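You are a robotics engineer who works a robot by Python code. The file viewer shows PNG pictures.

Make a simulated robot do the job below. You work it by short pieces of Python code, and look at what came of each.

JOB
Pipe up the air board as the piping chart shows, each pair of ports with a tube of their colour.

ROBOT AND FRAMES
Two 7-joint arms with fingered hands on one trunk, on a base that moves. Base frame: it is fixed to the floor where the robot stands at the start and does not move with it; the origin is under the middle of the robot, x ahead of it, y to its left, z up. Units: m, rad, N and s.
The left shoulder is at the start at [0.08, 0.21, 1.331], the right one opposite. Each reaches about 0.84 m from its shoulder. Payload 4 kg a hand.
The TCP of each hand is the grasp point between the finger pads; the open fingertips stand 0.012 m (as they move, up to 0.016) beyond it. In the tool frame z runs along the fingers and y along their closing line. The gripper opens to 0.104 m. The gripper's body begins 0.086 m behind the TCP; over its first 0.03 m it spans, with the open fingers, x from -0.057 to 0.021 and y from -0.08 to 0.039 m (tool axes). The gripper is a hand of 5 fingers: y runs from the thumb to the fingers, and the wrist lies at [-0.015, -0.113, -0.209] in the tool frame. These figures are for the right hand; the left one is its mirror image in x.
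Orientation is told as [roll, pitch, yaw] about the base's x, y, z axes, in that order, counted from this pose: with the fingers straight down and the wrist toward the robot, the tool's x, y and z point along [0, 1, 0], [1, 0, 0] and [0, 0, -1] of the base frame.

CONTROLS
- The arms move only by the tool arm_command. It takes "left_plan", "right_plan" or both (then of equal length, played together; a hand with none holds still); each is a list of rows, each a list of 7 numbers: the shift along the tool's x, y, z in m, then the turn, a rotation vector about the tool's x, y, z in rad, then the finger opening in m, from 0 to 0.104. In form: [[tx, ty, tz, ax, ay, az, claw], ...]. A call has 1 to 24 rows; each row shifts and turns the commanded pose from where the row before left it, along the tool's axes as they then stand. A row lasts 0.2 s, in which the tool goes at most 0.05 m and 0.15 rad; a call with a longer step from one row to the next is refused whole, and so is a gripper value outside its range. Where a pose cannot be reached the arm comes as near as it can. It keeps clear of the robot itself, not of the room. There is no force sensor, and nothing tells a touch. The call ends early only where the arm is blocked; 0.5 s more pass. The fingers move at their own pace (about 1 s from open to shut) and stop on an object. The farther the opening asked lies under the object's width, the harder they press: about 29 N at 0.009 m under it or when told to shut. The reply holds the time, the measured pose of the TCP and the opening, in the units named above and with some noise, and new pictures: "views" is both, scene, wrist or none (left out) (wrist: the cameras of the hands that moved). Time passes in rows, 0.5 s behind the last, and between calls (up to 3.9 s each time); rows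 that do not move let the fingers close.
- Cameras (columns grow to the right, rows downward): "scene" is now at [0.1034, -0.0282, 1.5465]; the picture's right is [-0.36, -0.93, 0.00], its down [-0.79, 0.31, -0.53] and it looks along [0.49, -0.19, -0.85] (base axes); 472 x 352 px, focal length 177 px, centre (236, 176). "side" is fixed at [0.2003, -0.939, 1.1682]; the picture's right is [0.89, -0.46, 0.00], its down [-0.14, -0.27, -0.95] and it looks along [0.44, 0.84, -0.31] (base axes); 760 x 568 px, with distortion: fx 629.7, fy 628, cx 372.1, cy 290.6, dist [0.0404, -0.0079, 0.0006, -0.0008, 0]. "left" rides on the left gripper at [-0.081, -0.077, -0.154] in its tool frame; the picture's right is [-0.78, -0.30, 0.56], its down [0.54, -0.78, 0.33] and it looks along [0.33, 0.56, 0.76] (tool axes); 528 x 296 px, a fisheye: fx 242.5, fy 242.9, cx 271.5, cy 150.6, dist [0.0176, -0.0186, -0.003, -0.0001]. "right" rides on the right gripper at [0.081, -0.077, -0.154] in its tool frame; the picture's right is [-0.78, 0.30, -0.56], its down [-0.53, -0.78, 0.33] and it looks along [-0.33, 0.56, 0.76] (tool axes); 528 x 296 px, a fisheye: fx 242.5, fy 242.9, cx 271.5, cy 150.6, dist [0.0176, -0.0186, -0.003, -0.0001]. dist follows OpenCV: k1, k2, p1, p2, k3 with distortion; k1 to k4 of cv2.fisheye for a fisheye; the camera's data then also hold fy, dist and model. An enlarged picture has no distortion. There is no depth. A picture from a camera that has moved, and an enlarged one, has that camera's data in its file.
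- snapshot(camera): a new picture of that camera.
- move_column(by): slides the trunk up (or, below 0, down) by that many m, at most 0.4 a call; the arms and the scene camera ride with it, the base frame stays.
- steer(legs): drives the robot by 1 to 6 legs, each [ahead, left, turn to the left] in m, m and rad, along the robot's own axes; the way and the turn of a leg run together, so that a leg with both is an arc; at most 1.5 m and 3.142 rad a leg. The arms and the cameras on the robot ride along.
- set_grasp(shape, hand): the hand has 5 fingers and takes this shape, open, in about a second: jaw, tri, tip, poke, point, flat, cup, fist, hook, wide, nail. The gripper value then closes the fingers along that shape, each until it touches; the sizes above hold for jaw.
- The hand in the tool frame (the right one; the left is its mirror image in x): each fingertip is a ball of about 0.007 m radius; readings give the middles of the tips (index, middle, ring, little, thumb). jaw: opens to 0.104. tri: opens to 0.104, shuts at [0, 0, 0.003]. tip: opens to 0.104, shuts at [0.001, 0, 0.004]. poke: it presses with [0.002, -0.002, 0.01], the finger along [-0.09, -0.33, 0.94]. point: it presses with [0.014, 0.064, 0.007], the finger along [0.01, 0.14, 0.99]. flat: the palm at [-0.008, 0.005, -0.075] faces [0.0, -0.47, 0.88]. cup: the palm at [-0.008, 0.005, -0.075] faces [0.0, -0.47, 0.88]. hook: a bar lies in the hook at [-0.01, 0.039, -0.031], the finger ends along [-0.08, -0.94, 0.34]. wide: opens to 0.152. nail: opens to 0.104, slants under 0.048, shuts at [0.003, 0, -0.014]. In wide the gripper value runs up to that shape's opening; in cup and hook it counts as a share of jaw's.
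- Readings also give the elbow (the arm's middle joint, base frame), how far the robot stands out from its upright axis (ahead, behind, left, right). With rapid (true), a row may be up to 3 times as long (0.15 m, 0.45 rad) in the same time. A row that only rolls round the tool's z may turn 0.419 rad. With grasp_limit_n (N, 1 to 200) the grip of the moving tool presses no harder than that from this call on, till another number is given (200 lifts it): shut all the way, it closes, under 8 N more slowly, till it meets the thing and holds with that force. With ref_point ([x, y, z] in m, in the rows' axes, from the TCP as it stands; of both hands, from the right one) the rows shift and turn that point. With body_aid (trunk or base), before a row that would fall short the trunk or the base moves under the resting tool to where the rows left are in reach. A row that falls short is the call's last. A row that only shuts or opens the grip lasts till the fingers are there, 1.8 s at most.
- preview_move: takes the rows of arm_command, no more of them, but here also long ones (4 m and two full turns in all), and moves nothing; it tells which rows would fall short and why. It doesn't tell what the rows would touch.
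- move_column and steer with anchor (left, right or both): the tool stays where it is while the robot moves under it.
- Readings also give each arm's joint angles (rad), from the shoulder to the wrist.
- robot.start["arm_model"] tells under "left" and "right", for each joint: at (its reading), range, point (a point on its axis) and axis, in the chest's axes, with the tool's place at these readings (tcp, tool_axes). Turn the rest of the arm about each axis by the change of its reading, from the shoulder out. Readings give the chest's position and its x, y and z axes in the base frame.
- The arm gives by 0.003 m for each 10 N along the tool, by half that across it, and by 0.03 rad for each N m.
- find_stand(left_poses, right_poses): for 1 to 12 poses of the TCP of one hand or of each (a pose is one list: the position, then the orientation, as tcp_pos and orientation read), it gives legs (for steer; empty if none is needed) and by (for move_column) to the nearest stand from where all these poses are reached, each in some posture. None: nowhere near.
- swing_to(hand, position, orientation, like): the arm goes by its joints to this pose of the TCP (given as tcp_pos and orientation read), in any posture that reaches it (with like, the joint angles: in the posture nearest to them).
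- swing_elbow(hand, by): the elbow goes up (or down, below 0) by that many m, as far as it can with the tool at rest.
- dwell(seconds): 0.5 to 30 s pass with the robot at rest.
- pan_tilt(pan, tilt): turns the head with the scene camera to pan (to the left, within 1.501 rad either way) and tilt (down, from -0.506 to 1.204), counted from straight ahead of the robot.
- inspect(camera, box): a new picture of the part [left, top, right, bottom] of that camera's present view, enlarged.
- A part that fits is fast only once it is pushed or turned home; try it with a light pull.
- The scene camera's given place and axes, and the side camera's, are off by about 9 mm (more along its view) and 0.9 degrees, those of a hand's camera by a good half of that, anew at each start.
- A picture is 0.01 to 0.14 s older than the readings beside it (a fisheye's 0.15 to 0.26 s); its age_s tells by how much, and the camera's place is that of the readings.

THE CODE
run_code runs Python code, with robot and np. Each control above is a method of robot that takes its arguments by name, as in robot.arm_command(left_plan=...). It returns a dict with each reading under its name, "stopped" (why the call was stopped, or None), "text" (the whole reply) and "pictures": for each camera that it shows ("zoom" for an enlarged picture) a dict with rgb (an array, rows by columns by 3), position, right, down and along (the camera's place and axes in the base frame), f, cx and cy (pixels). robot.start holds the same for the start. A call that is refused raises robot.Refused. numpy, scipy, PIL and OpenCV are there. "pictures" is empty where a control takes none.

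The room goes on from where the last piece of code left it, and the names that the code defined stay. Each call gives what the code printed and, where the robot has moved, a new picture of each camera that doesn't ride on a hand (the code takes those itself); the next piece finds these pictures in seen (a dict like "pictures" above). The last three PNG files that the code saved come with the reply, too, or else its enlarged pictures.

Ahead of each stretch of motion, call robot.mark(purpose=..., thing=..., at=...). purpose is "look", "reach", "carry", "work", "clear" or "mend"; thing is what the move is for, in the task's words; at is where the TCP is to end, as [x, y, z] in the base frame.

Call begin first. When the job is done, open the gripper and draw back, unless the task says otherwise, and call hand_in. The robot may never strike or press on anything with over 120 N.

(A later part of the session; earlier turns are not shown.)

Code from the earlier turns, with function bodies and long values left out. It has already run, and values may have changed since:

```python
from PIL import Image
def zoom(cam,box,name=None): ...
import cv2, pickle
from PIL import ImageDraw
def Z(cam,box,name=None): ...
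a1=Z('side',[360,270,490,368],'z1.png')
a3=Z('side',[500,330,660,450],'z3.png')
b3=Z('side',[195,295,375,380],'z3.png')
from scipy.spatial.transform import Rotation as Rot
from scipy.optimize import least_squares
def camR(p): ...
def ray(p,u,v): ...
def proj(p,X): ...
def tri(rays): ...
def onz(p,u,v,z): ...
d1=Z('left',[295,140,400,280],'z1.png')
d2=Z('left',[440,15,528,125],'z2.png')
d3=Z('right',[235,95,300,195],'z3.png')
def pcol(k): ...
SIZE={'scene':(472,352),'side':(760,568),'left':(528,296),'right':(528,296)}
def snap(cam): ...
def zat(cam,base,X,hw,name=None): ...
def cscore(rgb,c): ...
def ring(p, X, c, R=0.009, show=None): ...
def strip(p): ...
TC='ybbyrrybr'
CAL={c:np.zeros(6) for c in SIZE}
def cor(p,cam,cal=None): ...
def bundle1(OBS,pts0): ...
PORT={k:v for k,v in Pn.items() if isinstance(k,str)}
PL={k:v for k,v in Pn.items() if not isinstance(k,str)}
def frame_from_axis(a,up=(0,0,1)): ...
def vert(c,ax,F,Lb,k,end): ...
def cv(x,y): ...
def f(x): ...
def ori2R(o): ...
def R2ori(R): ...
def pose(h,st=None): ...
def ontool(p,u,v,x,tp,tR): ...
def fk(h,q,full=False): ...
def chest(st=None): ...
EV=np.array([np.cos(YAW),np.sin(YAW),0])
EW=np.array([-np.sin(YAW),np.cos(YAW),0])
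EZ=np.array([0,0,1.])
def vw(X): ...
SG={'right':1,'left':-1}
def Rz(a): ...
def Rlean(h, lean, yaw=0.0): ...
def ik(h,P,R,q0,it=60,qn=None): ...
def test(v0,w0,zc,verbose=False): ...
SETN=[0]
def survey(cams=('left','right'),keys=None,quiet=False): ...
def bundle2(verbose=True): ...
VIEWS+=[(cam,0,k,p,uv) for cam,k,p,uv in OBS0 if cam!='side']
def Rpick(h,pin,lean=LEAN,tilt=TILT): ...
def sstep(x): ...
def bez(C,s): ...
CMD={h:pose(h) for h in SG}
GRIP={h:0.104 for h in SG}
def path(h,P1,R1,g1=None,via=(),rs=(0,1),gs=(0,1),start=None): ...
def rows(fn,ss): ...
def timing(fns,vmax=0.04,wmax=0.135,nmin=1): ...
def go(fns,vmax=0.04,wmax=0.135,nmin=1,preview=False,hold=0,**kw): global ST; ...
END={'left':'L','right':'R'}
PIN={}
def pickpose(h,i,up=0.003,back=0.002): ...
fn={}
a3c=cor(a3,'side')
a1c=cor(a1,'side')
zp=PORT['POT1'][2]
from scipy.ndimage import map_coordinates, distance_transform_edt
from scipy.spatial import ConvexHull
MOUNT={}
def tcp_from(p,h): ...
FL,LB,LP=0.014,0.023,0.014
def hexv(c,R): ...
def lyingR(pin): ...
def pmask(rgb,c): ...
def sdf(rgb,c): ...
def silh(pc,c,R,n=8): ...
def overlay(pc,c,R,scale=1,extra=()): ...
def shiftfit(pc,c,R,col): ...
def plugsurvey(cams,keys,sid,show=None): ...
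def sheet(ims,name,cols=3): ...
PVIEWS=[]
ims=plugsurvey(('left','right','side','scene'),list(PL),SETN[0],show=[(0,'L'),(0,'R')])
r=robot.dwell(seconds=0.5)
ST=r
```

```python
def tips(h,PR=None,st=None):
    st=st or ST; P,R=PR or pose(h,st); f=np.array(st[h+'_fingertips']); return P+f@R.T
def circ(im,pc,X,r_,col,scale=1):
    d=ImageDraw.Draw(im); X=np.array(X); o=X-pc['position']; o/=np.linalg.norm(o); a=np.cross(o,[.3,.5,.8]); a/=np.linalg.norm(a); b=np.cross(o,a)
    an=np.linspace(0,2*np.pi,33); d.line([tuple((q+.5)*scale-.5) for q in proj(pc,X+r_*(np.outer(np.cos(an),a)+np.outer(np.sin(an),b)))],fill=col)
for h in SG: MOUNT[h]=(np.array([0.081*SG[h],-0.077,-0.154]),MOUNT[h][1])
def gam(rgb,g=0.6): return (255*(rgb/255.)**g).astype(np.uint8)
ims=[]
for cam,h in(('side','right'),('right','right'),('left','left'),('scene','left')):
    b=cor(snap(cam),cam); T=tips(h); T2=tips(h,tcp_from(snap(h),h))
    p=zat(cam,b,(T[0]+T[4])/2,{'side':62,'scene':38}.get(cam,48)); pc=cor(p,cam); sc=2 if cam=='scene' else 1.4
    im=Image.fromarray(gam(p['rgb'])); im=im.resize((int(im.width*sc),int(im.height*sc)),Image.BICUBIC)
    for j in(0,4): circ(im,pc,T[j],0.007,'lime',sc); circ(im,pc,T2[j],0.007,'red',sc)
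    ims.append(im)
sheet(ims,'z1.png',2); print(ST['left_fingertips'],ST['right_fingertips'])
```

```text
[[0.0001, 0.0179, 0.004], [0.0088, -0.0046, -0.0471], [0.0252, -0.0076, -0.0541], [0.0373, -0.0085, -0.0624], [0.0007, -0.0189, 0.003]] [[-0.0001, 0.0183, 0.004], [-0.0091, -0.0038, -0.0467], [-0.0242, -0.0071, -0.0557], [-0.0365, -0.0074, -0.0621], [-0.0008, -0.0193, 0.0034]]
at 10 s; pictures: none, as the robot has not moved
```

View /workdir/runs/start0/z1.png

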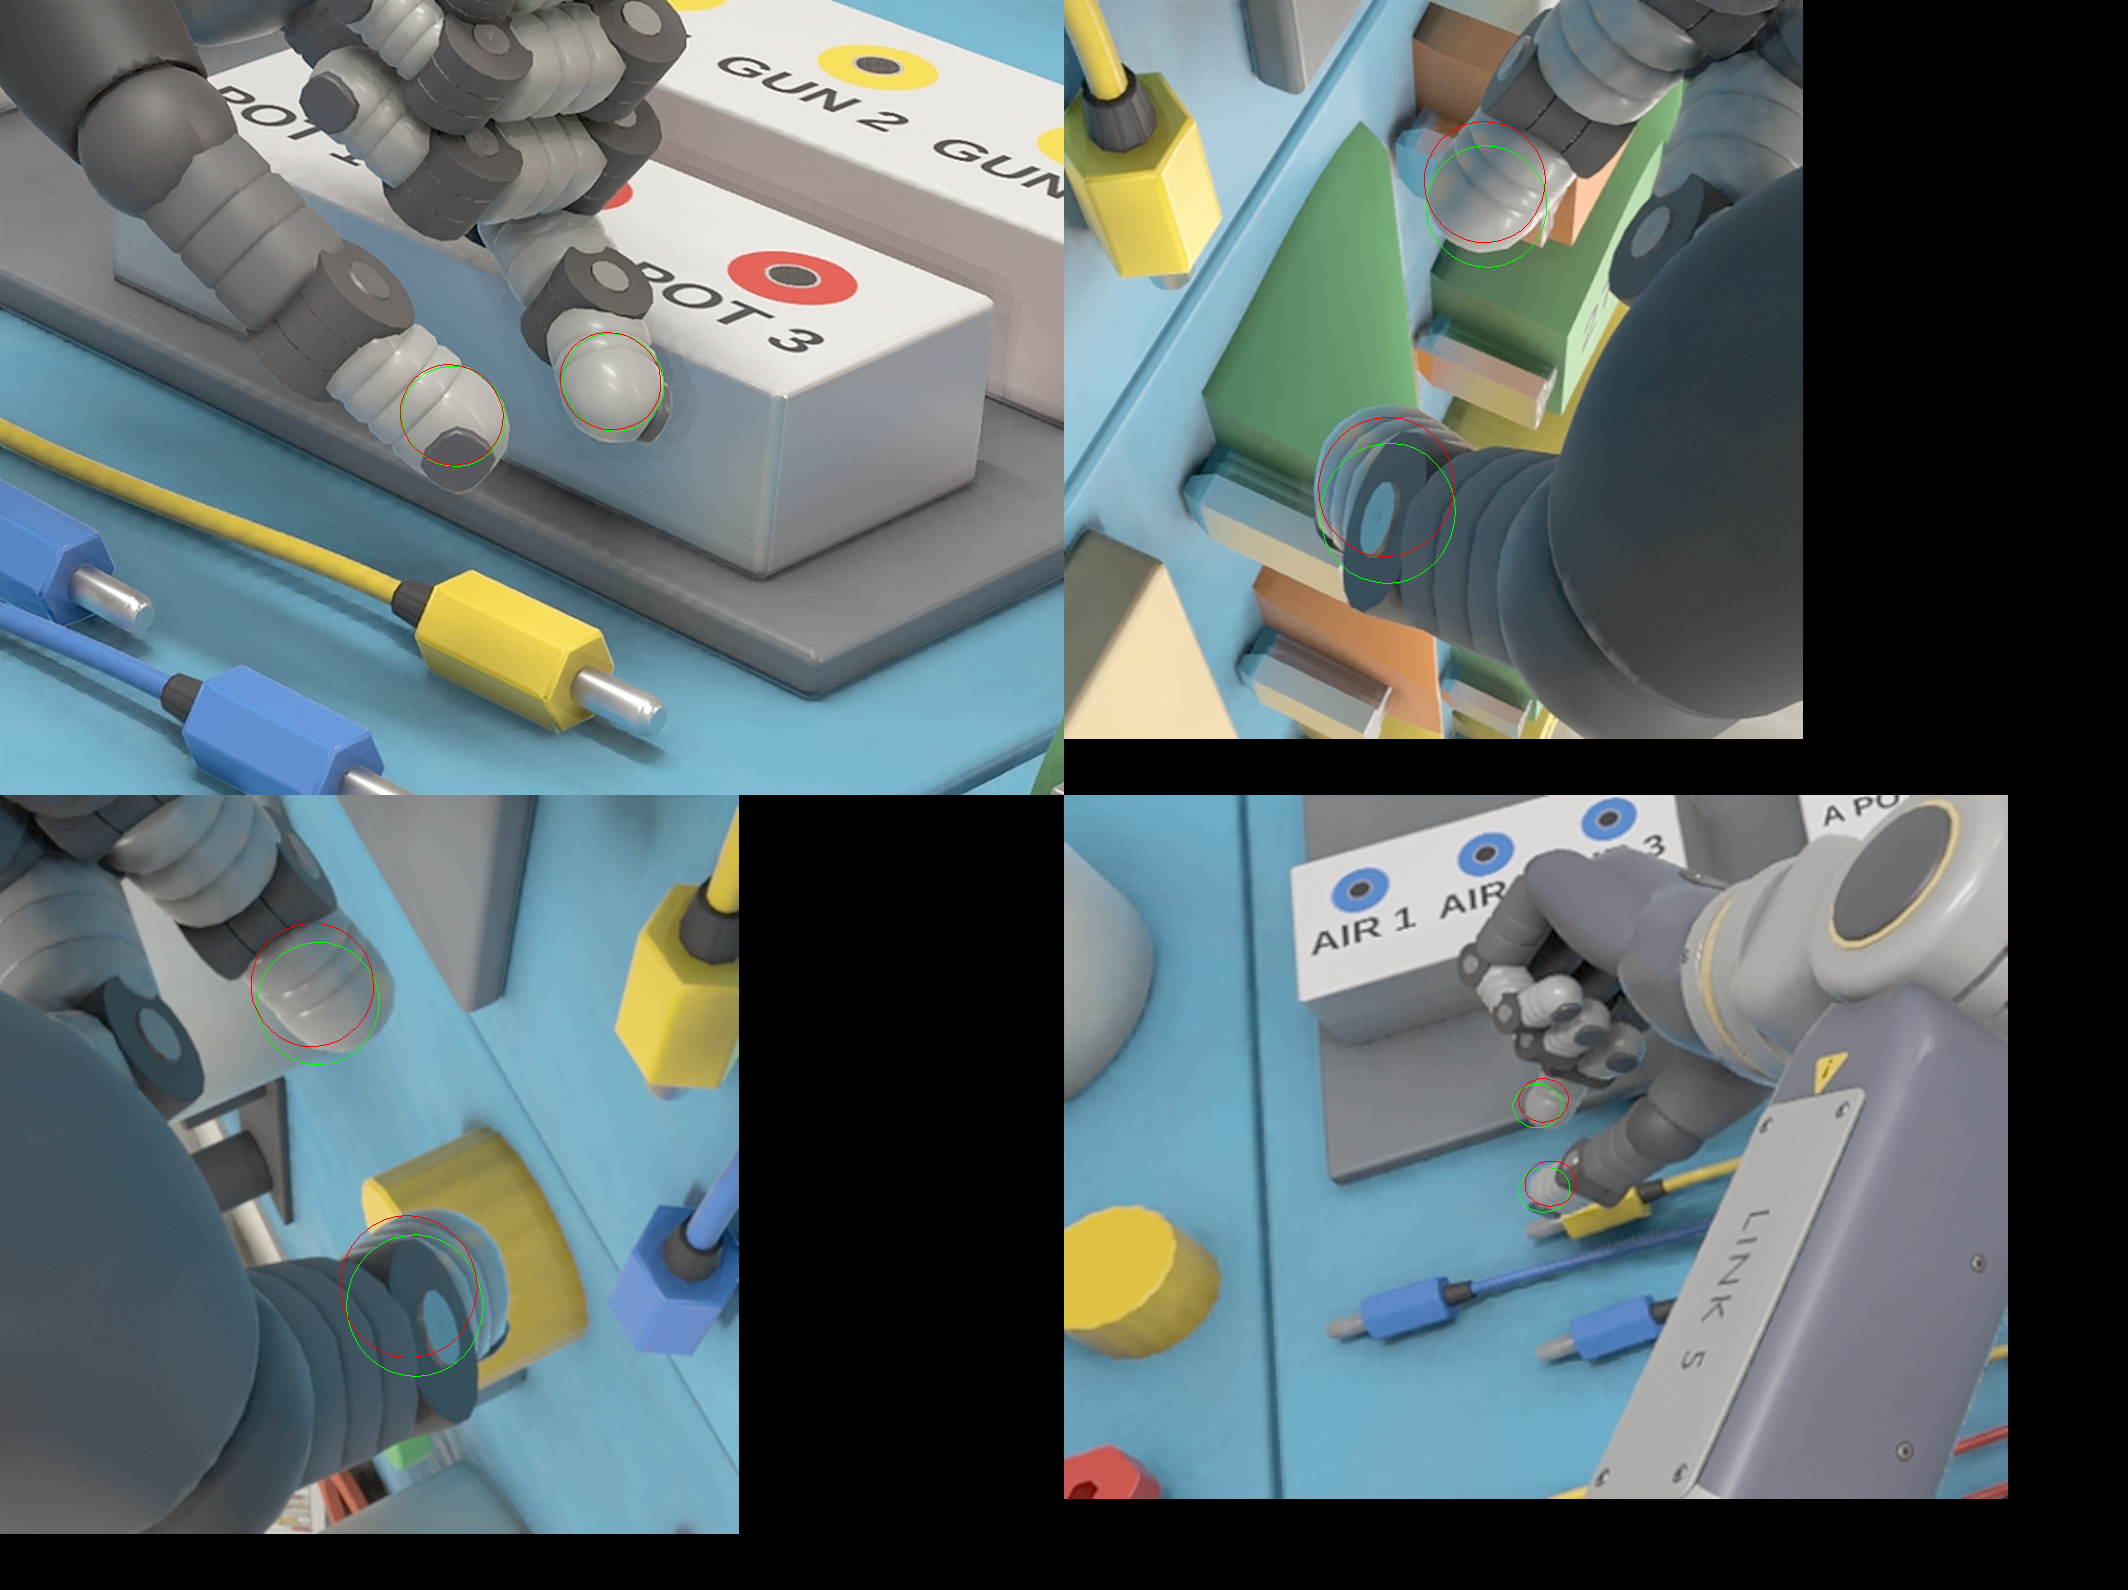

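```python
TVIEWS=[]; S3=SETN[0]
man={'side':((0,0),1.4,{4:(459,433),0:(610,393)}),'right':((1064,0),1.4,{0:(1485,191),4:(1384,477)}),'left':((0,795),1.4,{0:(332,990),4:(438,1281)}),'scene':((1064,795),2,{0:(1546,1105),4:(1549,1187)})}
for cam,h in(('side','right'),('right','right'),('left','left'),('scene','left')):
    b=cor(snap(cam),cam); T=tips(h); p=zat(cam,b,(T[0]+T[4])/2,{'side':62,'scene':38}.get(cam,48)); off,sc,D=man[cam]
    for j,uv in D.items(): TVIEWS.append((cam,S3,h,np.array(ST[h+'_fingertips'][j]),strip(p),(np.array(uv)-off+.5)/sc-.5))
READ={(0,h):pose(h,robot.start) for h in SG}
READ[1,'left']=(np.array([0.6339,-0.1446,1.0848]),ori2R([0.001,0.004,0.138])); READ[1,'right']=(np.array([0.5026,-0.486,1.0822]),ori2R([0,0.001,0.137]))
READ[2,'left']=(np.array([0.6338,-0.144,0.9663]),ori2R([0.001,0.002,0.138])); READ[2,'right']=(np.array([0.5022,-0.4851,0.9634]),ori2R([-0.001,0,0.137]))
for h in SG: READ[S3,h]=pose(h)
CAMT={}
for cam,s,k,p,uv in VIEWS:
    if cam in SG: CAMT[s,cam]=tcp_from(p,cam)
for k in sorted(CAMT): print(k,vw(CAMT[k][0]-READ[k][0])*1000,Rot.from_matrix(CAMT[k][1]@READ[k][1].T).as_rotvec())
# plug centres of the first pictures, refitted by outline
for cam,p,keys in(('left',d1,[(i,'L') for i in range(9)]),('side',b3,[(i,'L') for i in range(9)]),('right',d3,[(i,'R') for i in(0,1,3,5,6,7,8)]),('left',d2,[(i,'R') for i in range(9)])):
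    for k in keys:
        uv,sc,inl=shiftfit(cor(p,cam),PL[k],lyingR(PIN[k]),TC[k[0]])
        if inl>0.6 and abs(sc)<0.08: PVIEWS.append((cam,0,k,strip(p),uv))
for h in SG:
    b=cor(snap(h),h)
    for k in((0,END[h]),(2,END[h])):
        X=PL[k]; p=zat(h,b,X,32); uv,sc,inl=shiftfit(cor(p,h),X,lyingR(PIN[k]),TC[k[0]]); PVIEWS.append((h,S3,k,strip(p),uv))
print(len(PVIEWS))
def Ex(x): return Rot.from_rotvec(x).as_matrix()
def bundle3(TOOL,sp=.0012,sr=.0015,apply=False):
    cams=list(SIZE); allv=VIEWS+PVIEWS
    sets=sorted({(v[1],v[0]) for v in allv if v[0]!='side'}|{(v[1],v[2]) for v in TVIEWS})
    sig={'scene':(.009,.016),'side':(.009,.016),'left':(.005,.009),'right':(.005,.009)}
    cen=np.mean(list(PORT.values()),0); pk=list(PL); n0=29+2*len(pk)+1
    grp={}
    for cam,s,k,p,uv in allv: grp.setdefault((cam,s),[]).append((k,p,uv))
    keys=list(PORT)+pk; PX=np.array([PORT[k] for k in PORT]); LX=np.array([PL[k] for k in pk])
    G=[(cam,s,L[0][1],[keys.index(k) for k,_,_ in L],np.array([[(uv[0]-q['cx'])/q['f'],(uv[1]-q['cy'])/q['f']] for _,q,uv in L]),np.array([q['f']/(0.6 if isinstance(k,str) else 2.0) for k,q,_ in L])) for (cam,s),L in grp.items()]
    G=[(cam,s,(np.array(p['position']),camR(p)),*o) for cam,s,p,*o in G]
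    def tool(x,s,h):
        j=sets.index((s,h)); e=x[n0+6*j:n0+6*j+6]; P,R=TOOL[s,h]; return P+e[:3],Ex(e[3:])@R
    def campose(x,cam,s,pr):
        i=cams.index(cam); c=x[6*i:6*i+6]; pos,R=pr
        if cam in SG: P,Rt=tool(x,s,cam); pos=P+Rt@MOUNT[cam][0]; R=Rt@MOUNT[cam][1]
        elif cam=='scene': j=sets.index((s,cam)); e=x[n0+6*j:n0+6*j+6]; pos=pos+e[:3]; R=Ex(e[3:])@R
        return pos+R@c[:3],R@Ex(c[3:])
    def pts(x):
        return np.r_[(PX-cen)@Rz(x[27]).T*(1+x[28])+cen+x[24:27],LX+np.c_[x[29:n0-1].reshape(-1,2),np.full(len(pk),x[n0-1])]]
    def f(x):
        r=[]; X=pts(x)
        for cam,s,pr,idx,xy,ff in G:
            pos,R=campose(x,cam,s,pr); cc=(X[idx]-pos)@R; r.append(((cc[:,:2]/cc[:,2:]-xy)*ff[:,None]).ravel())
        for cam,s,h,ft,p,uv in TVIEWS:
            pos,R=campose(x,cam,s,(np.array(p['position']),camR(p))); P,Rt=tool(x,s,h); cc=(P+Rt@ft-pos)@R
            r.append((cc[:2]-cc[2]*(uv-[p['cx'],p['cy']])/p['f'])/0.0006)
        for i,c in enumerate(cams): r+=[x[6*i:6*i+3]/sig[c][0],x[6*i+3:6*i+6]/sig[c][1]]
        r.append((x[n0:].reshape(-1,6)/[sp,sp,sp,sr,sr,sr]).ravel()); r.append(x[29:n0]/0.01)
        return np.concatenate(r)
    x0=np.r_[np.concatenate([CAL[c] for c in cams]),np.zeros(n0-24+6*len(sets))]
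    s=least_squares(f,x0,loss='soft_l1',x_scale=0.001,max_nfev=30); x=s.x
    sd=np.sqrt(np.diag(np.linalg.inv(s.jac.T@s.jac)))
    print('cost',s.cost,'board',x[24:29],'sd',sd[24:29],'plug dz',x[n0-1])
    for i,c in enumerate(cams): print(c,x[6*i:6*i+6],sd[6*i:6*i+3])
    for j,k in enumerate(sets):
        if k[0]>=SETN[0]-3: print(k,np.round(vw(x[n0+6*j:n0+6*j+3])*1000,1),x[n0+6*j+3:n0+6*j+6])
    if apply:
        X=pts(x)
        for i,c in enumerate(cams): CAL[c]=x[6*i:6*i+6].copy()
        for k,v in zip(keys,X): (PORT if isinstance(k,str) else PL)[k]=v
    return {k:tool(x,*k) for k in sets if k[1] in SG}
print('A: camera-given'); bundle3(CAMT); print('B: TCP reading'); _=bundle3(READ)
```

```text
(0, 'left') [ 0.2458 -0.9204 -0.5537] [0. 0. 0.]
(0, 'right') [-0.1534 -1.1359  0.4231] [0. 0. 0.]
(1, 'left') [ 0.1322 -0.1993  1.546 ] [ 0.0004 -0.0021 -0.0004]
(1, 'right') [ 0.2661  1.2946 -0.3905] [0.0019 0.0009 0.0019]
(2, 'left') [ 1.0834 -1.0215 -1.0361] [-0.0011 -0.0006 -0.0003]
(2, 'right') [ 0.7357  1.2071 -1.1141] [0.0027 0.0013 0.0042]
(3, 'left') [ 1.4112 -2.1158  0.0418] [0.0004 0.0008 0.0002]
(3, 'right') [ 1.7846  1.7301 -0.9843] [0.0019 0.0016 0.0022]
47
A: camera-given
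cost 28.15446093459375 board [-0.0002  0.0003  0.0024 -0.0011  0.0011] sd [0.0008 0.0007 0.0007 0.0015 0.0018] plug dz 0.0019361320610462866
scene [ 0.0027  0.0072  0.0027 -0.0137 -0.0001  0.0033] [0.002  0.0022 0.0016]
side [-0.0008 -0.0008  0.0021  0.0041 -0.0018  0.0055] [0.0015 0.001  0.0017]
left [-0.0031 -0.0004 -0.0022 -0.0051 -0.0011  0.0071] [0.0005 0.0005 0.0007]
right [ 0.007   0.0017 -0.005  -0.0026  0.0022  0.0127] [0.0004 0.0007 0.0007]
(0, 'left') [-0.1 -0.   0.7] [-0.0007 -0.0006  0.0006]
(0, 'right') [0.3 0.2 0.1] [ 0.0006 -0.0002  0.0003]
(0, 'scene') [ 0.1 -0.  -0.1] [-0.      0.     -0.0001]
(1, 'left') [ 0.7 -0.6 -2.3] [ 0.0004  0.0003 -0.0004]
(1, 'right') [-0.1 -0.3 -0.1] [-0.0004  0.      0.0006]
(1, 'scene') [-0.1  0.   0.1] [-0.      0.0001 -0.0001]
(2, 'left') [-0.   0.3 -0.5] [ 0.0001  0.0005 -0.0002]
(2, 'right') [ 0.4 -0.4  0.3] [-0.0002 -0.0002 -0.0003]
(2, 'scene') [-0.   0.1  0.1] [ 0. -0. -0.]
(3, 'left') [-0.6  1.3  0.3] [ 0.0002  0.0001 -0.    ]
(3, 'right') [-0.5 -0.6  0.4] [ 0.0002 -0.0005 -0.0006]
(3, 'scene') [-0.1 -0.1 -0.1] [ 0.0001 -0.      0.0002]
B: TCP reading
cost 28.809657308259176 board [-0.0006  0.0003  0.0028 -0.0019  0.0025] sd [0.0008 0.0007 0.0007 0.0015 0.0018] plug dz 0.0022428951971720855
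scene [ 0.0026  0.0077  0.0009 -0.0135  0.0004  0.004 ] [0.002  0.0023 0.0015]
side [-0.0021 -0.0012  0.0006  0.0041 -0.001   0.0057] [0.0015 0.001  0.0017]
left [-0.0032 -0.0004 -0.0028 -0.0039 -0.0009  0.0075] [0.0005 0.0005 0.0007]
right [ 0.0073  0.0016 -0.0057 -0.0015  0.0003  0.0123] [0.0004 0.0007 0.0006]
(0, 'left') [-0.4 -0.2  0.5] [-0.0005 -0.0002  0.0008]
(0, 'right') [-0.9 -1.3  0.9] [-0.0006 -0.0006 -0.0016]
(0, 'scene') [ 0.1  0.  -0.1] [ 0.0001  0.     -0.    ]
(1, 'left') [ 0.6 -0.4 -0.2] [ 0.0007 -0.0003 -0.0006]
(1, 'right') [-0.8  0.4 -0.1] [0.0001 0.0004 0.0005]
(1, 'scene') [-0.  -0.   0.1] [-0.0001  0.0001 -0.0001]
(2, 'left') [ 0.5 -0.4 -1.2] [-0.0006  0.0005 -0.0001]
(2, 'right') [ 0.1  0.8 -0.5] [0.0002 0.0004 0.0008]
(2, 'scene') [-0.  0.  0.] [-0.  0. -0.]
(3, 'left') [ 0.4 -0.1  0.6] [ 0.0004  0.0002 -0.0001]
(3, 'right') [ 0.6  0.5 -0.1] [ 0.0004 -0.0005  0.0001]
(3, 'scene') [-0.1 -0.1 -0.1] [ 0.     -0.      0.0001]
at 10 s; pictures: 354_zoom.png, 356_zoom.png, 357_zoom.png
```

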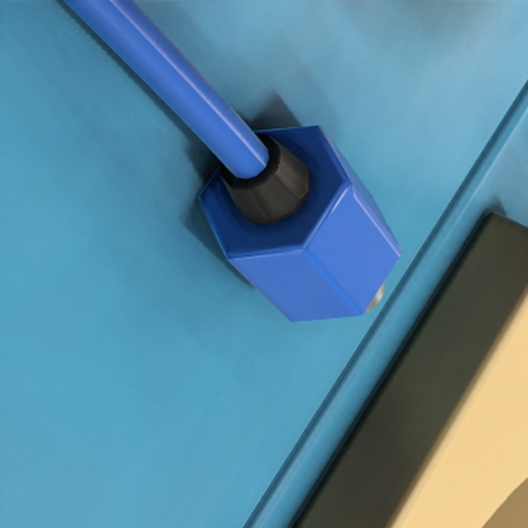

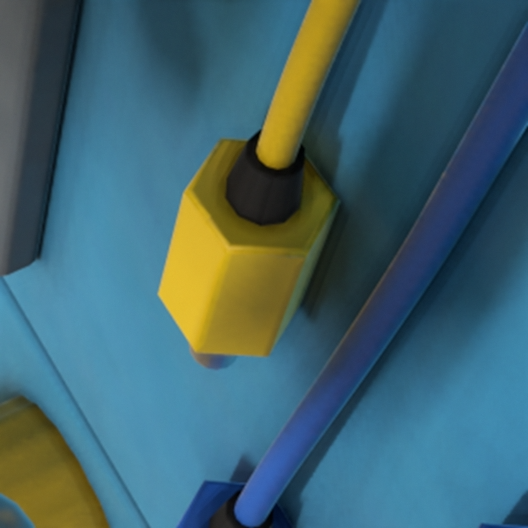

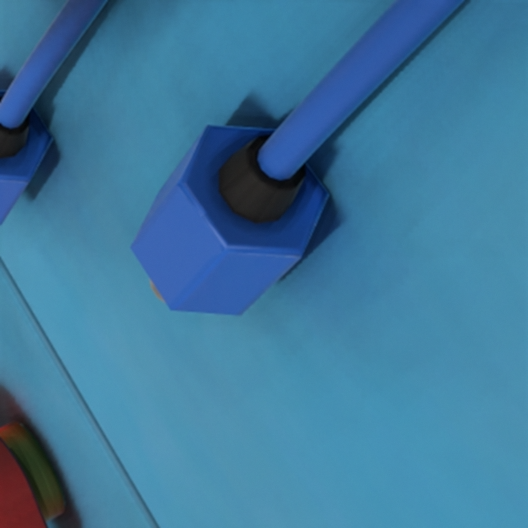

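```python
def avg(A,B): return (A[0]+B[0])/2,A[1]@Ex(Rot.from_matrix(A[1].T@B[1]).as_rotvec()/2)
TOOL={k:avg(CAMT[k],READ[k]) for k in CAMT}
TT=bundle3(TOOL,sp=.0007,sr=.001,apply=True)
NOW={h:TT[S3,h] for h in SG}
print(vw(PL[0,'R']),vw(PL[0,'L']),vw(PORT['POT3']),vw(PORT['GUN1']),vw(PORT['CGUN']))
a3c=cor(a3,'side'); zp=PORT['POT1'][2]; print('POT block',[vw(onz(a3c,*q,zp)) for q in[(424,297),(63,139)]])
P,R=NOW['right']
g1=zat('right',cor(snap('right'),'right'),P+R@[0,0.025,-0.035],62); g2=zat('side',cor(snap('side'),'side'),P+R@[-0.01,0.02,-0.04],66)
ims=[]
for cam,p in(('right',g1),('side',g2)):
    pc=cor(p,cam); im=Image.fromarray(gam(p['rgb'])); d=ImageDraw.Draw(im)
    for y,col in((0.03,'lime'),(0.04,'yellow'),(0.05,'red')):
        d.line([tuple(q) for q in proj(pc,[P+R@[0,y,z] for z in(0,-0.09)])],fill=col)
    for z in(-.02,-.04,-.06,-.08): d.line([tuple(q) for q in proj(pc,[P+R@[0,y,z] for y in(0.03,0.05)])],fill='white')
    ims.append(im)
sheet(ims,'z1.png',2)
```

```text
cost 29.47710394364519 board [-0.0003  0.0003  0.0024 -0.0019  0.0019] sd [0.0006 0.0005 0.0005 0.0011 0.0012] plug dz 0.0019608342391812
scene [ 0.0026  0.0075  0.0019 -0.0136  0.0002  0.0039] [0.0017 0.0021 0.0012]
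side [-0.0017 -0.0009  0.0014  0.0041 -0.0011  0.0057] [0.0013 0.0009 0.0012]
left [-0.0031 -0.0004 -0.0021 -0.0041 -0.0009  0.0075] [0.0004 0.0004 0.0006]
right [ 0.0072  0.0016 -0.0054 -0.0024  0.0013  0.0128] [0.0004 0.0006 0.0005]
(0, 'left') [-0.2  0.   0.8] [-0.0006 -0.0003  0.0006]
(0, 'right') [-0.2 -0.4  0.4] [-0.     -0.0004 -0.0006]
(0, 'scene') [ 0.1  0.  -0. ] [ 0.0001 -0.     -0.    ]
(1, 'left') [ 0.5 -0.5 -1. ] [ 0.0004  0.     -0.0005]
(1, 'right') [-0.4  0.1 -0.2] [-0.0001  0.0002  0.0006]
(1, 'scene') [-0. -0.  0.] [-0.      0.0001 -0.0001]
(2, 'left') [ 0.1 -0.1 -0.7] [-0.0001  0.0004 -0.0001]
(2, 'right') [ 0.2  0.3 -0.1] [0.     0.0001 0.0003]
(2, 'scene') [-0.  0.  0.] [ 0. -0. -0.]
(3, 'left') [-0.1  0.4  0.5] [ 0.0002  0.     -0.    ]
(3, 'right') [ 0.1 -0.   0.1] [ 0.0002 -0.0002 -0.0002]
(3, 'scene') [-0.  -0.  -0.1] [-0.     -0.      0.0001]
[ 0.6671 -0.5147  0.7676] [ 0.6564 -0.0589  0.7675] [ 0.7439 -0.5024  0.8004] [ 0.8241 -0.4188  0.8004] [ 0.8227 -0.3147  0.8004]
POT block [array([ 0.7095, -0.5261,  0.8003]), array([ 0.7101, -0.3971,  0.8003])]
at 10 s; pictures: z1.png
```

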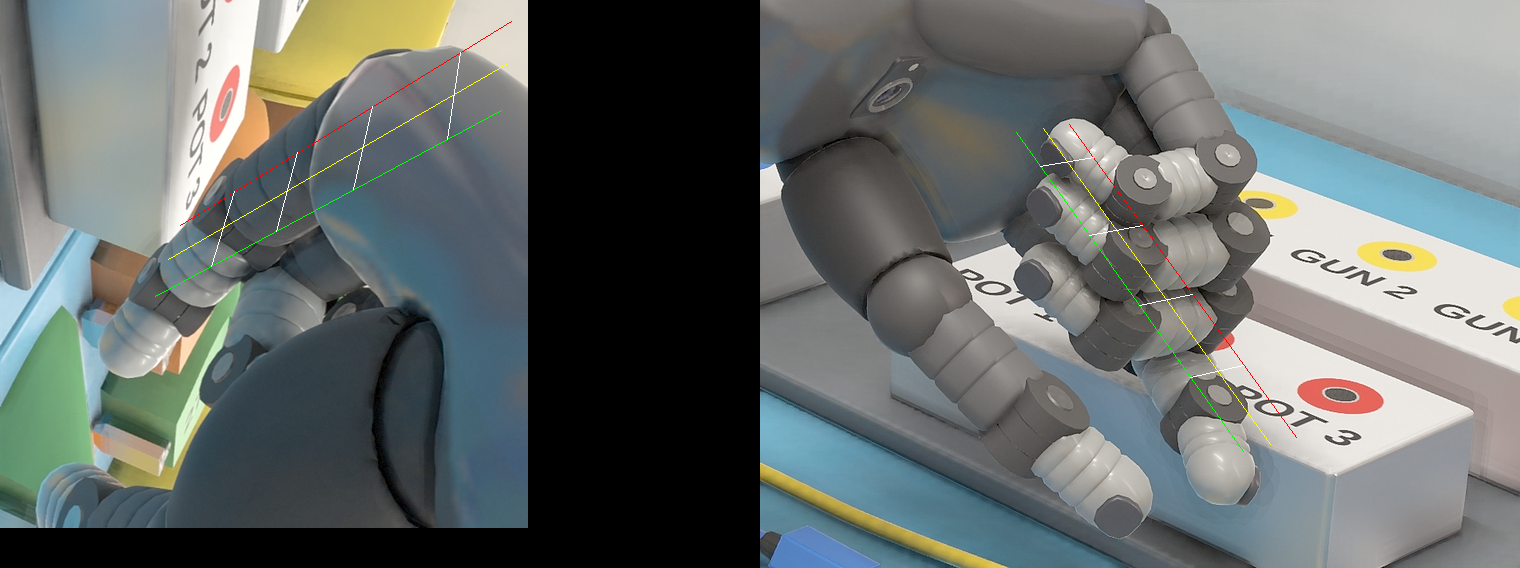

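```python
g1c=cor(g1,'right'); g2c=cor(g2,'side')
Pp,Rp=pickpose('right',0)
def rep(n,X): W=vw(Pp+Rp@X); print(n,X,'v %.4f w %.4f height %.4f'%(W[0],W[1],W[2]-(PL[0,'R'][2]-.007)))
for n,u,v,xs in(('iPIPcap',214,193,(.008,.012,.016)),('iDIPcap',146,280,(.006,.009,.012)),('mDIPcap',223,370,(-.003,-.006))):
    for x in xs: rep(n,ontool(g1c,u,v,x,P,R))
for n,u,v,xs in(('iDIPcap2',458,393,(-.008,-.006,-.004)),('rPIPcap',481,226,(-.037,-.040)),('lPIPcap',468,155,(-.053,-.056)),('rDIPcap',382,238,(-.035,-.038)),('lDIPcap',384,178,(-.048,-.051)),('thumbIPcap',299,398,(-.006,-.009))):
    for x in xs: rep(n,ontool(g2c,u,v,x,P,R))
# hand camera's body
g3=zat('side',cor(snap('side'),'side'),P+R@[0.081,-0.077,-0.154],62); g3c=cor(g3,'side'); im=Image.fromarray(gam(g3['rgb']))
cam_c=P+R@(MOUNT['right'][0]+MOUNT['right'][1]@[0,0,-0.016])
circ(im,g3c,cam_c,0.024,'lime'); im.save('z1.png'); rep('camera centre',R.T@(cam_c-P))
```

```text
iPIPcap [ 0.008   0.0404 -0.0267] v 0.7079 w -0.4832 height 0.0152
iPIPcap [ 0.012   0.0336 -0.0345] v 0.7011 w -0.4746 height 0.0173
iPIPcap [ 0.016   0.0267 -0.0424] v 0.6942 w -0.4661 height 0.0195
iDIPcap [ 0.006   0.0284 -0.0056] v 0.6949 w -0.5019 height 0.0065
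iDIPcap [ 0.009   0.0239 -0.0122] v 0.6905 w -0.4948 height 0.0084
iDIPcap [ 0.012   0.0194 -0.0188] v 0.6861 w -0.4878 height 0.0104
mDIPcap [-0.003   0.0044 -0.0303] v 0.6738 w -0.4873 height 0.0311
mDIPcap [-0.006   0.0075 -0.0253] v 0.6770 w -0.4930 height 0.0303
iDIPcap2 [-0.008   0.0233 -0.0113] v 0.6920 w -0.5053 height 0.0218
iDIPcap2 [-0.006   0.0263 -0.0122] v 0.6948 w -0.5034 height 0.0202
iDIPcap2 [-0.004   0.0292 -0.0131] v 0.6975 w -0.5015 height 0.0187
rPIPcap [-0.037   0.0253 -0.0356] v 0.6992 w -0.5019 height 0.0588
rPIPcap [-0.04    0.0206 -0.034 ] v 0.6948 w -0.5050 height 0.0610
lPIPcap [-0.053   0.0127 -0.0446] v 0.6893 w -0.5039 height 0.0787
lPIPcap [-0.056   0.0078 -0.0429] v 0.6848 w -0.5072 height 0.0808
rDIPcap [-0.035  -0.0058 -0.0381] v 0.6683 w -0.4994 height 0.0630
rDIPcap [-0.038  -0.0103 -0.0365] v 0.6642 w -0.5025 height 0.0651
lDIPcap [-0.048  -0.0114 -0.0452] v 0.6649 w -0.5011 height 0.0783
lDIPcap [-0.051  -0.016  -0.0435] v 0.6606 w -0.5043 height 0.0804
thumbIPcap [-0.006  -0.0236 -0.0193] v 0.6458 w -0.4987 height 0.0312
thumbIPcap [-0.009  -0.0277 -0.018 ] v 0.6421 w -0.5016 height 0.0335
camera centre [ 0.0864 -0.0859 -0.1662] v 0.5814 w -0.3268 height 0.0484
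at 10 s; pictures: z1.png
```

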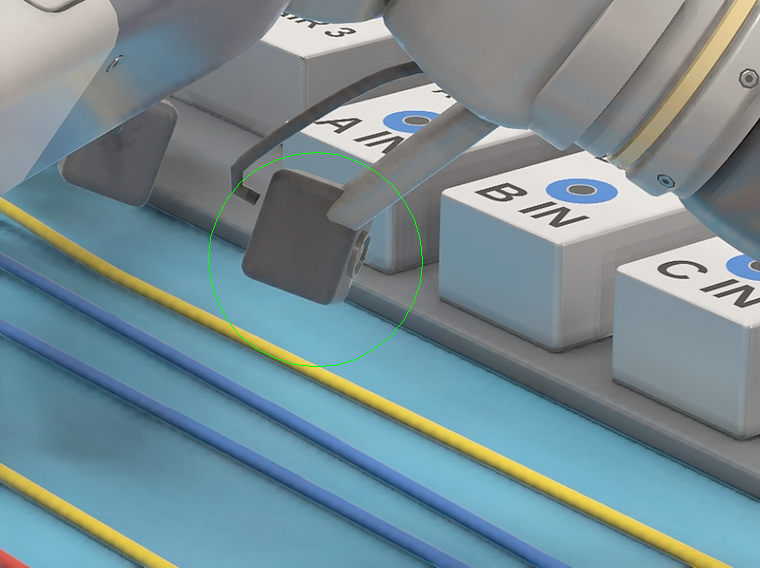

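```python
for i in range(9):
    a=PL[i,'L']-PL[i,'R']; a[2]=0; a/=np.linalg.norm(a); PIN[i,'L']=a; PIN[i,'R']=-a
GP={'right':np.array([-0.0002,0,0.0035]),'left':np.array([0.0002,0,0.0035])}
def pickpose(h,i,up=0.003,back=0.002,yaw=0,dv=0):
    k=(i,END[h]); R=Rpick(h,Rz(yaw)@PIN[k]); return PL[k]-PIN[k]*back+EZ*up+EV*dv-R@GP[h],R
TG={'left':pickpose('left',0),'right':pickpose('right',0,yaw=np.radians(7),dv=-0.001)}
CMD.update(NOW)
r=go({h:path(h,*TG[h],via=[TG[h][0]+EZ*0.02],rs=(0,0.5)) for h in SG},vmax=0.016)
def est(h):
    b=snap(h); return avg(pose(h),tcp_from(b,h)),b
def show_pinch(ks,name='z1.png',extra_cams=()):
    ims=[]
    for cam,h in [(h,h) for h in ks]+list(extra_cams):
        k=ks[h]; (P,R),_=est(h); b=cor(snap(cam),cam); p=zat(cam,b,PL[k],{'side':62,'scene':38}.get(cam,44)); pc=cor(p,cam); pc['rgb']=gam(p['rgb'],.7)
        im=overlay(pc,PL[k],lyingR(PIN[k])); T=tips(h,(P,R))
        for j in(0,4): circ(im,pc,T[j],0.007,'red')
        if cam==h: print(h,'index',np.round(vw(T[0]-PL[k])*1000,1),'thumb',np.round(vw(T[4]-PL[k])*1000,1))
        ims.append(im)
    sheet(ims,name,2)
show_pinch({'left':(0,'L'),'right':(0,'R')},extra_cams=[('side','right'),('scene','left')])
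```

```text
right 4 rows; at [ 0.6635 -0.5079  0.7748] err mm [-2.4  1.8  2.3] rot [ 0.001  0.001 -0.007] open 0.0228 q [-0.152, 0.298, -0.209, 1.225, -0.906, -1.141, 0.054]
left 4 rows; at [ 0.6576 -0.0645  0.7724] err mm [ 0.7 -0.7  0. ] rot [ 0.005 -0.002  0.005] open 0.0217 q [-0.213, 0.468, -0.41, 1.014, -0.838, -1.431, 0.33]
left index [18.2 -2.4 -0.4] thumb [-18.   -3.9   5.7]
right index [14.9  6.2  1.9] thumb [-21.8   1.1   8.1]
at 12 s; pictures: scene, side, z1.png
```

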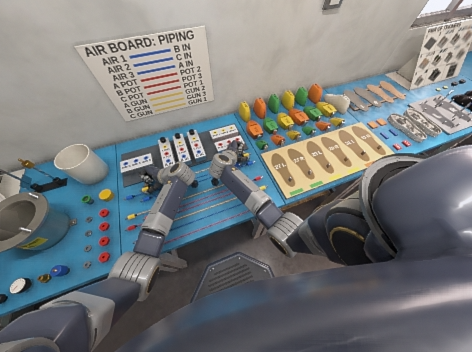

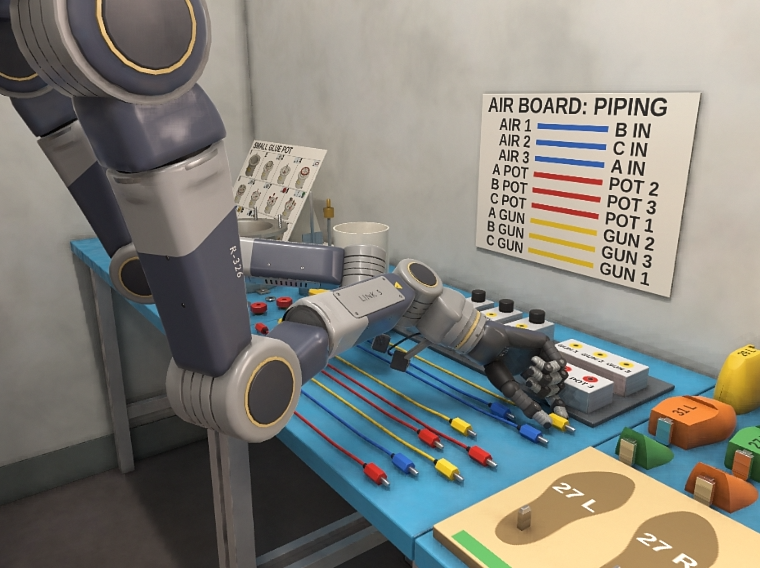

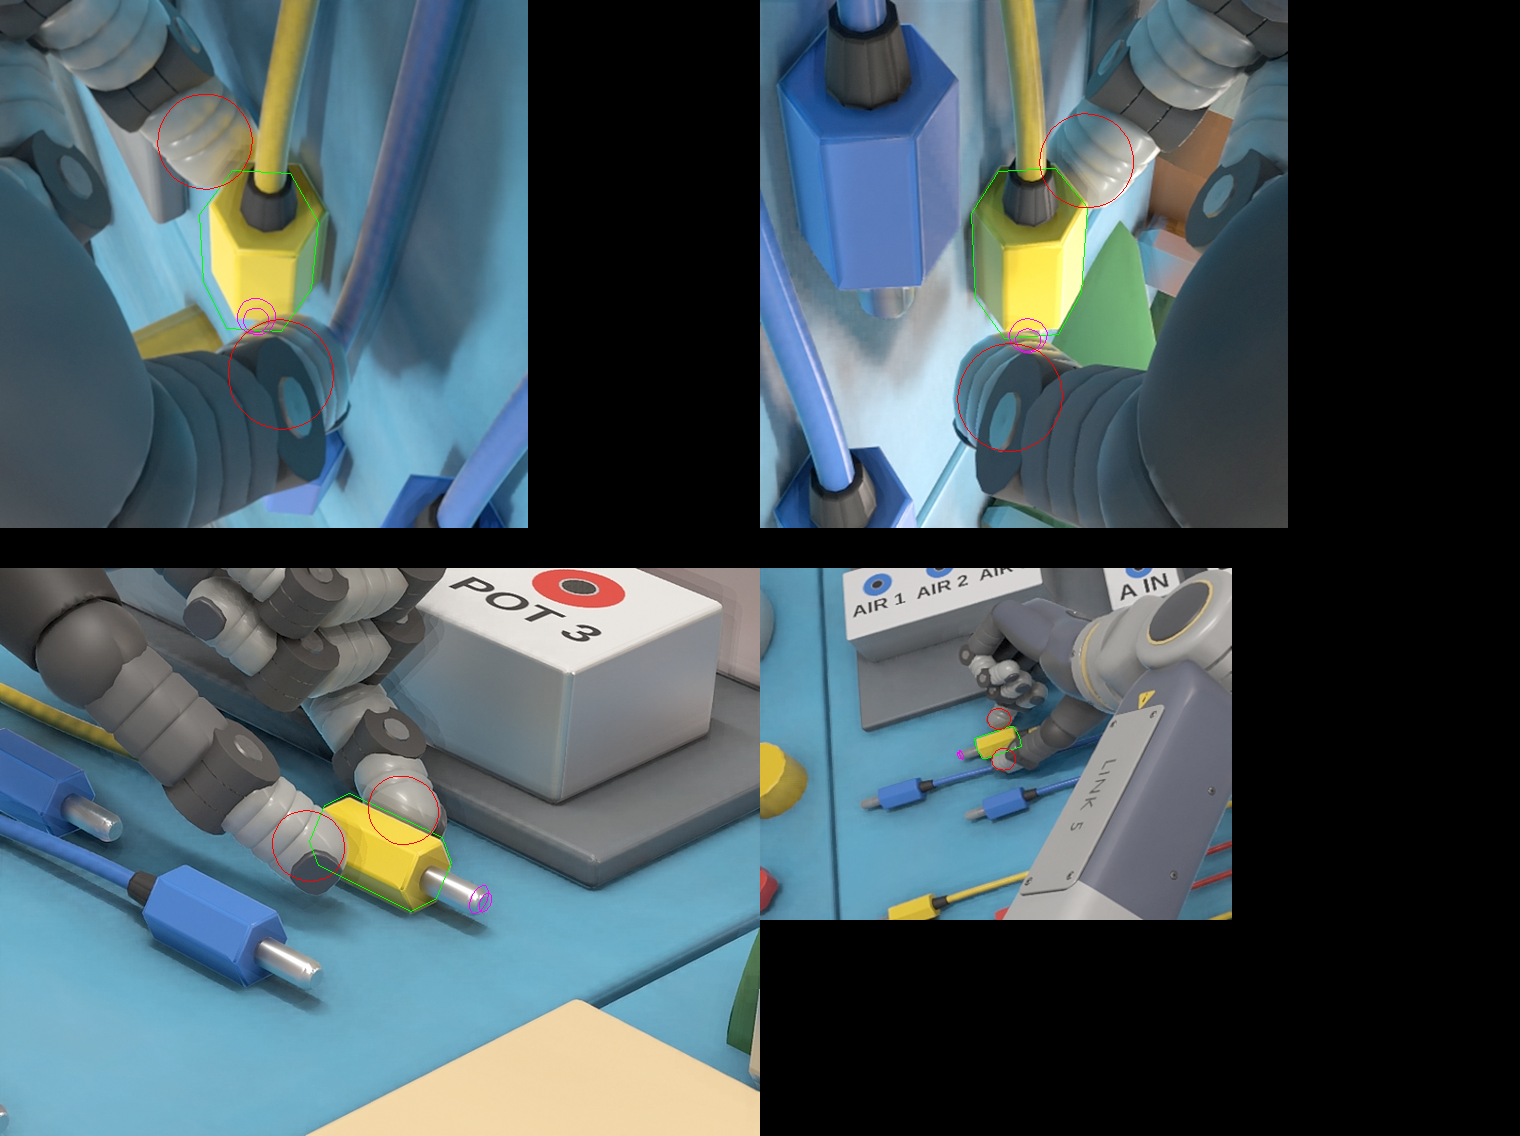

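```python
def nudge(D,g=None,n=1,hold=0,**kw):
    # D: hand -> world shift; g: opening in a row of its own afterwards
    global ST
    pl={}
    for h,d in D.items():
        R=CMD[h][1]; pl[h]=[[*map(float,R.T@np.array(d)/n),0,0,0,GRIP[h]]]*n if any(np.any(np.array(x)!=0) for x in D.values()) else []
        if g is not None: GRIP[h]=g; pl[h]=pl[h]+[[0,0,0,0,0,0,g]]
        pl[h]=pl[h]+[[0,0,0,0,0,0,GRIP[h]]]*hold
        CMD[h]=(CMD[h][0]+d,R)
    old={h:pose(h) for h in D}
    r=robot.arm_command(**{h+'_plan':p for h,p in pl.items()},**kw); ST=r
    for h in D: print(h,'asked',np.round(vw(np.array(D[h],float))*1000,1),'moved',np.round(vw(pose(h)[0]-old[h][0])*1000,1),'rot',np.round(Rot.from_matrix(pose(h)[1]@old[h][1].T).as_rotvec(),3),'open',r[h+'_gripper_width'],r['stopped'] or '')
    return r
r=nudge({'right':EV*0.0015-EZ*0.0015-EW*0.001,'left':np.zeros(3)},g=0.0,hold=1)
print(r['left_fingertips'],r['right_fingertips'])
show_pinch({'left':(0,'L'),'right':(0,'R')},extra_cams=[('side','right'),('scene','left')])
```

```text
right asked [ 1.5 -1.  -1.5] moved [2.  0.4 0.1] rot [-0.002 -0.001  0.   ] open 0.0082 
left asked [0. 0. 0.] moved [-1.1  0.2 -0.1] rot [-0.001  0.001 -0.004] open 0.0002 
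[[-0.0027, -0.0059, 0.0013], [0.0088, -0.0046, -0.0471], [0.0252, -0.0076, -0.0541], [0.0365, -0.0078, -0.0619], [0.0084, 0.0012, 0.0]] [[0.0009, 0.0087, 0.0026], [-0.0083, -0.0022, -0.0575], [-0.0257, -0.0055, -0.0646], [-0.0373, -0.0053, -0.0696], [-0.0026, -0.0088, 0.0011]]
left index [-5.6 -6.1  2.7] thumb [ 2.6 -0.6 11.5]
right index [6.5 5.7 4. ] thumb [-10.    2.6  10.2]
at 15 s; pictures: scene, side, z1.png
```

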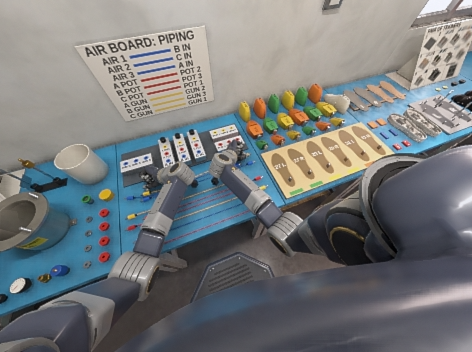

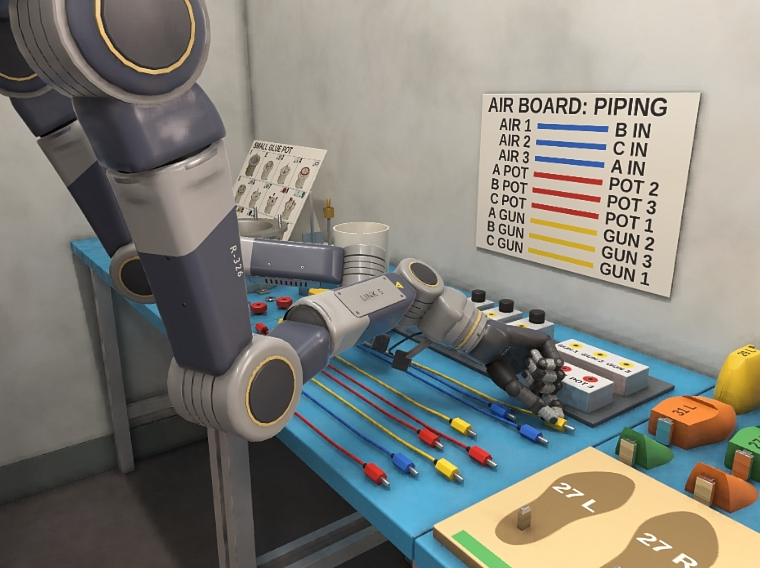

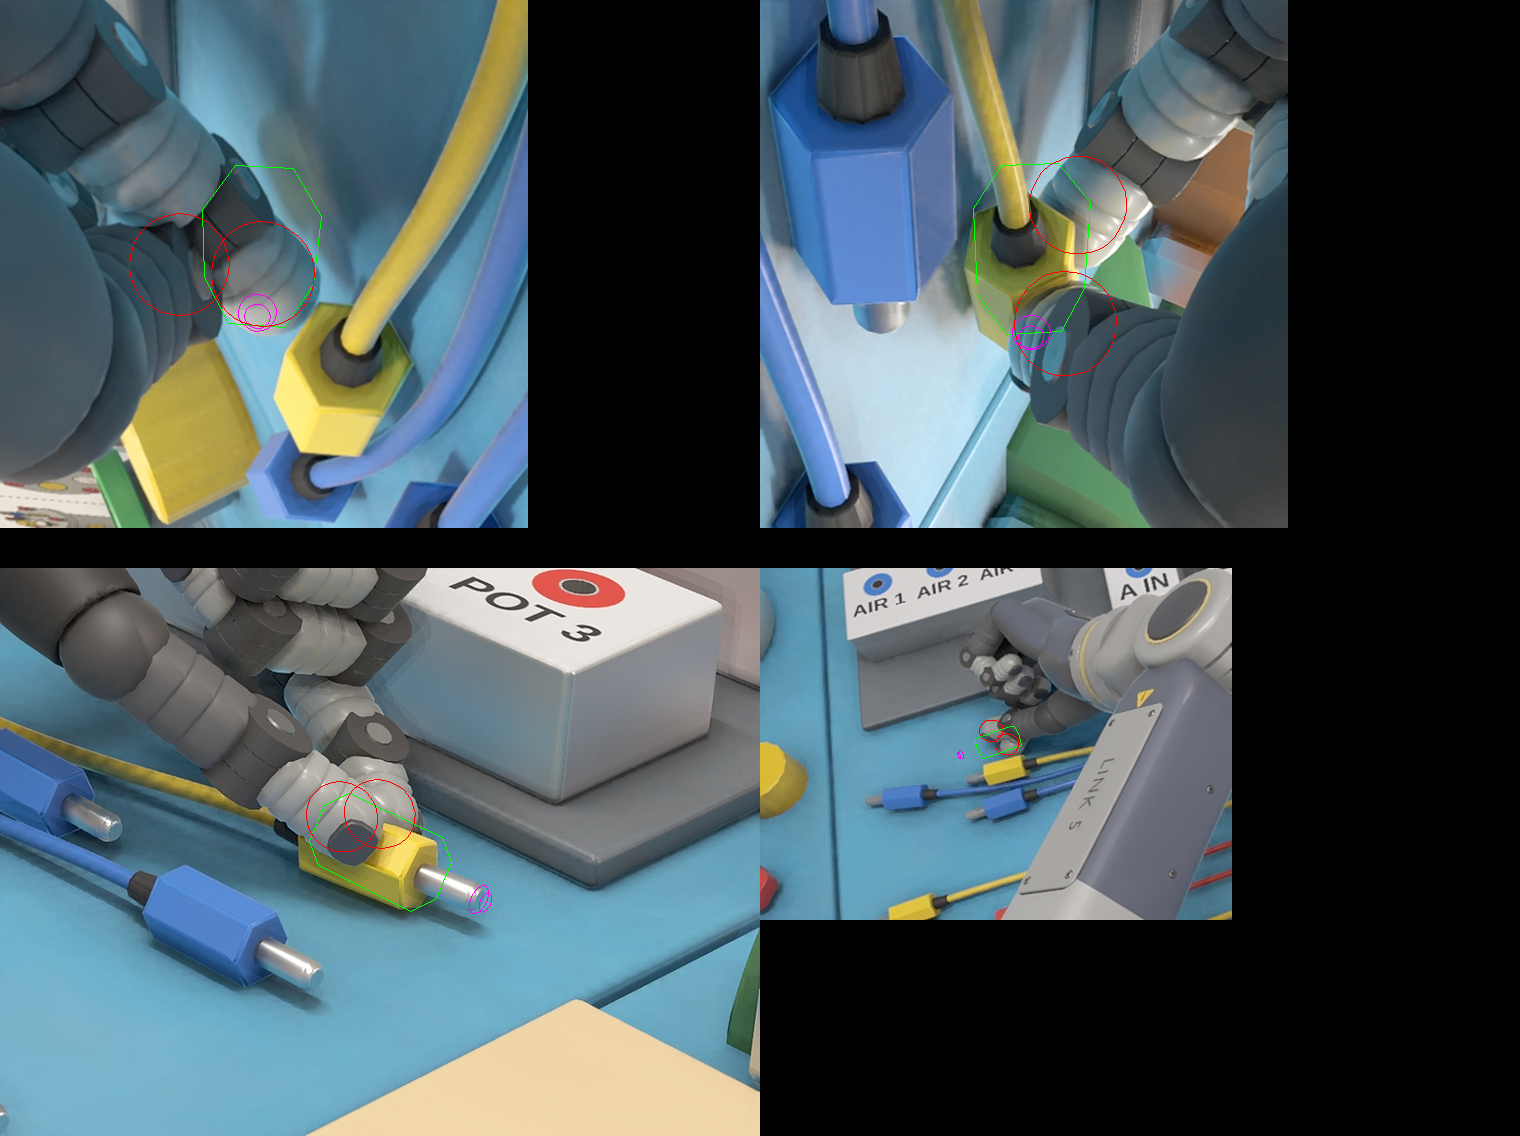

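```python
def fitplug(views,c0,R0_,col,free='all',iters=3,occl=None,prior=(0.005,0.3),verbose=True):
    # views: corrected pictures; fits the hex outline to the colour masks
    Ds=[sdf(v['rgb'],col) for v in views]; c,R=np.array(c0),np.array(R0_)
    ca,Ra=c.copy(),R.copy()
    for it,fs in enumerate([0.0015,0.0006,0.00025,0.00015][:iters+1]):
        Ls=[]
        for j,v in enumerate(views):
            L=silh(v,c,R,10); X=c+L@R.T; keep=np.ones(len(L),bool); o=v['position']; d=X-o; n=np.linalg.norm(d,axis=1); d=d/n[:,None]
            S=[(c+R@[0,0,z],r_) for z,r_ in((LB/2+.003,.0035),(LB/2+.008,.0035),(LB/2+.012,.0035),(-LB/2-.002,.0045),(-LB/2-.006,.004),(-LB/2-.011,.003),(-LB/2-.016,.003))]
            for s_,r_ in S+list(occl or []):
                t=d@(s_-o); keep&=~((np.linalg.norm(np.cross(d,s_-o),axis=1)<r_)&(t<n+0.002))
            uv=proj(v,X); H,W=Ds[j].shape; keep&=(uv[:,0]>1)&(uv[:,0]<W-2)&(uv[:,1]>1)&(uv[:,1]<H-2)
            Ls.append(L[keep])
        def un(x):
            if free=='flat': return c+[x[0],x[1],0],Rz(x[2])@R
            return c+x[:3],R@Ex(x[3:])
        def f(x):
            cc,RR=un(x); r=[]
            for v,D,L in zip(views,Ds,Ls):
                if len(L)<2: continue
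                uv=proj(v,cc+L@RR.T); r.append(map_coordinates(D,uv[:,::-1].T,order=1,mode='nearest')*((cc-v['position'])@v['along'])/v['f'])
            r.append((cc-ca)/prior[0]*fs); r.append(Rot.from_matrix(Ra.T@RR).as_rotvec()/prior[1]*fs)
            return np.concatenate(r)/fs
        n=3 if free=='flat' else 6
        s=least_squares(f,np.zeros(n),loss='cauchy',x_scale=[.001,.001,.05] if n==3 else [.001]*3+[.05]*3,diff_step=None,jac=lambda x:np.array([(f(x+e)-f(x-e))/(2*np.abs(e).sum()) for e in np.diag([1e-4,1e-4,5e-3] if n==3 else [1e-4]*3+[5e-3]*3)]).T,max_nfev=25)
        c,R=un(s.x)
    res=np.abs(s.fun[:-6])*fs
    if verbose: print('fit: points',[len(L) for L in Ls],'within 0.3 mm %.2f'%np.mean(res<.0003))
    return c,R,np.mean(res<.0003)
def views_at(X,cams,hw=None):
    out=[]
    for cam in cams:
        b=cor(snap(cam),cam); dist=np.linalg.norm(X-b['position'])
        out.append(cor(zat(cam,b,X,{'side':62,'scene':38}.get(cam,hw or max(26,int(242*0.03/dist)))),cam))
    return out
def crop(im,pc,X,half,size=400):
    u,v=proj(pc,X); r=half*pc['f']/((X-pc['position'])@pc['along']); return r,u,v
def ovl(pc,c,R,half=0.032,size=420,extra=(),g=.7):
    r,u,v=crop(None,pc,c,half); s=size/(2*r); M=np.array([[s,0,size/2-s*u],[0,s,size/2-s*v]])
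    q=dict(pc); q['rgb']=cv2.warpAffine(gam(pc['rgb'],g),M,(size,size),flags=cv2.INTER_CUBIC); q['f']=pc['f']*s; q['cx']=pc['cx']*s+M[0,2]; q['cy']=pc['cy']*s+M[1,2]
    return overlay(q,c,R,1,extra)
ims=[]
X=PL[0,'L']-EV*0.022; V=views_at(X,['left','scene']); c,R,_=fitplug(V,X,lyingR(PIN[0,'L']),'y'); print(vw(c),vw(R[:,2]),R[2]); ims+=[ovl(v,c,R,0.05) for v in V]; cL,RL=c,R
X=PL[0,'R']-EV*0.003; V=views_at(X,['right','side']); T=tips('right'); c,R,_=fitplug(V,X,lyingR(PIN[0,'R']),'y',occl=[(T[0],.009),(T[4],.011)]); print(vw(c),vw(R[:,2]),R[2]); ims+=[ovl(v,c,R) for v in V]
sheet(ims,'z1.png',2)
p=Z('scene',[125,165,185,210]); Image.fromarray(gam(p['rgb'],.8)).resize((944,704),Image.BICUBIC).save('z2.png')
```

```text
fit: points [72, 67] within 0.3 mm 0.69
[ 0.6344 -0.0605  0.7672] [ 0.0797  0.9967 -0.0185] [-0.0096  0.9998 -0.0185]
fit: points [35, 39] within 0.3 mm 0.80
[ 0.6626 -0.515   0.7689] [ 0.187  -0.9819 -0.0289] [-0.3255  0.9451 -0.0289]
at 15 s; pictures: z1.png, z2.png
```

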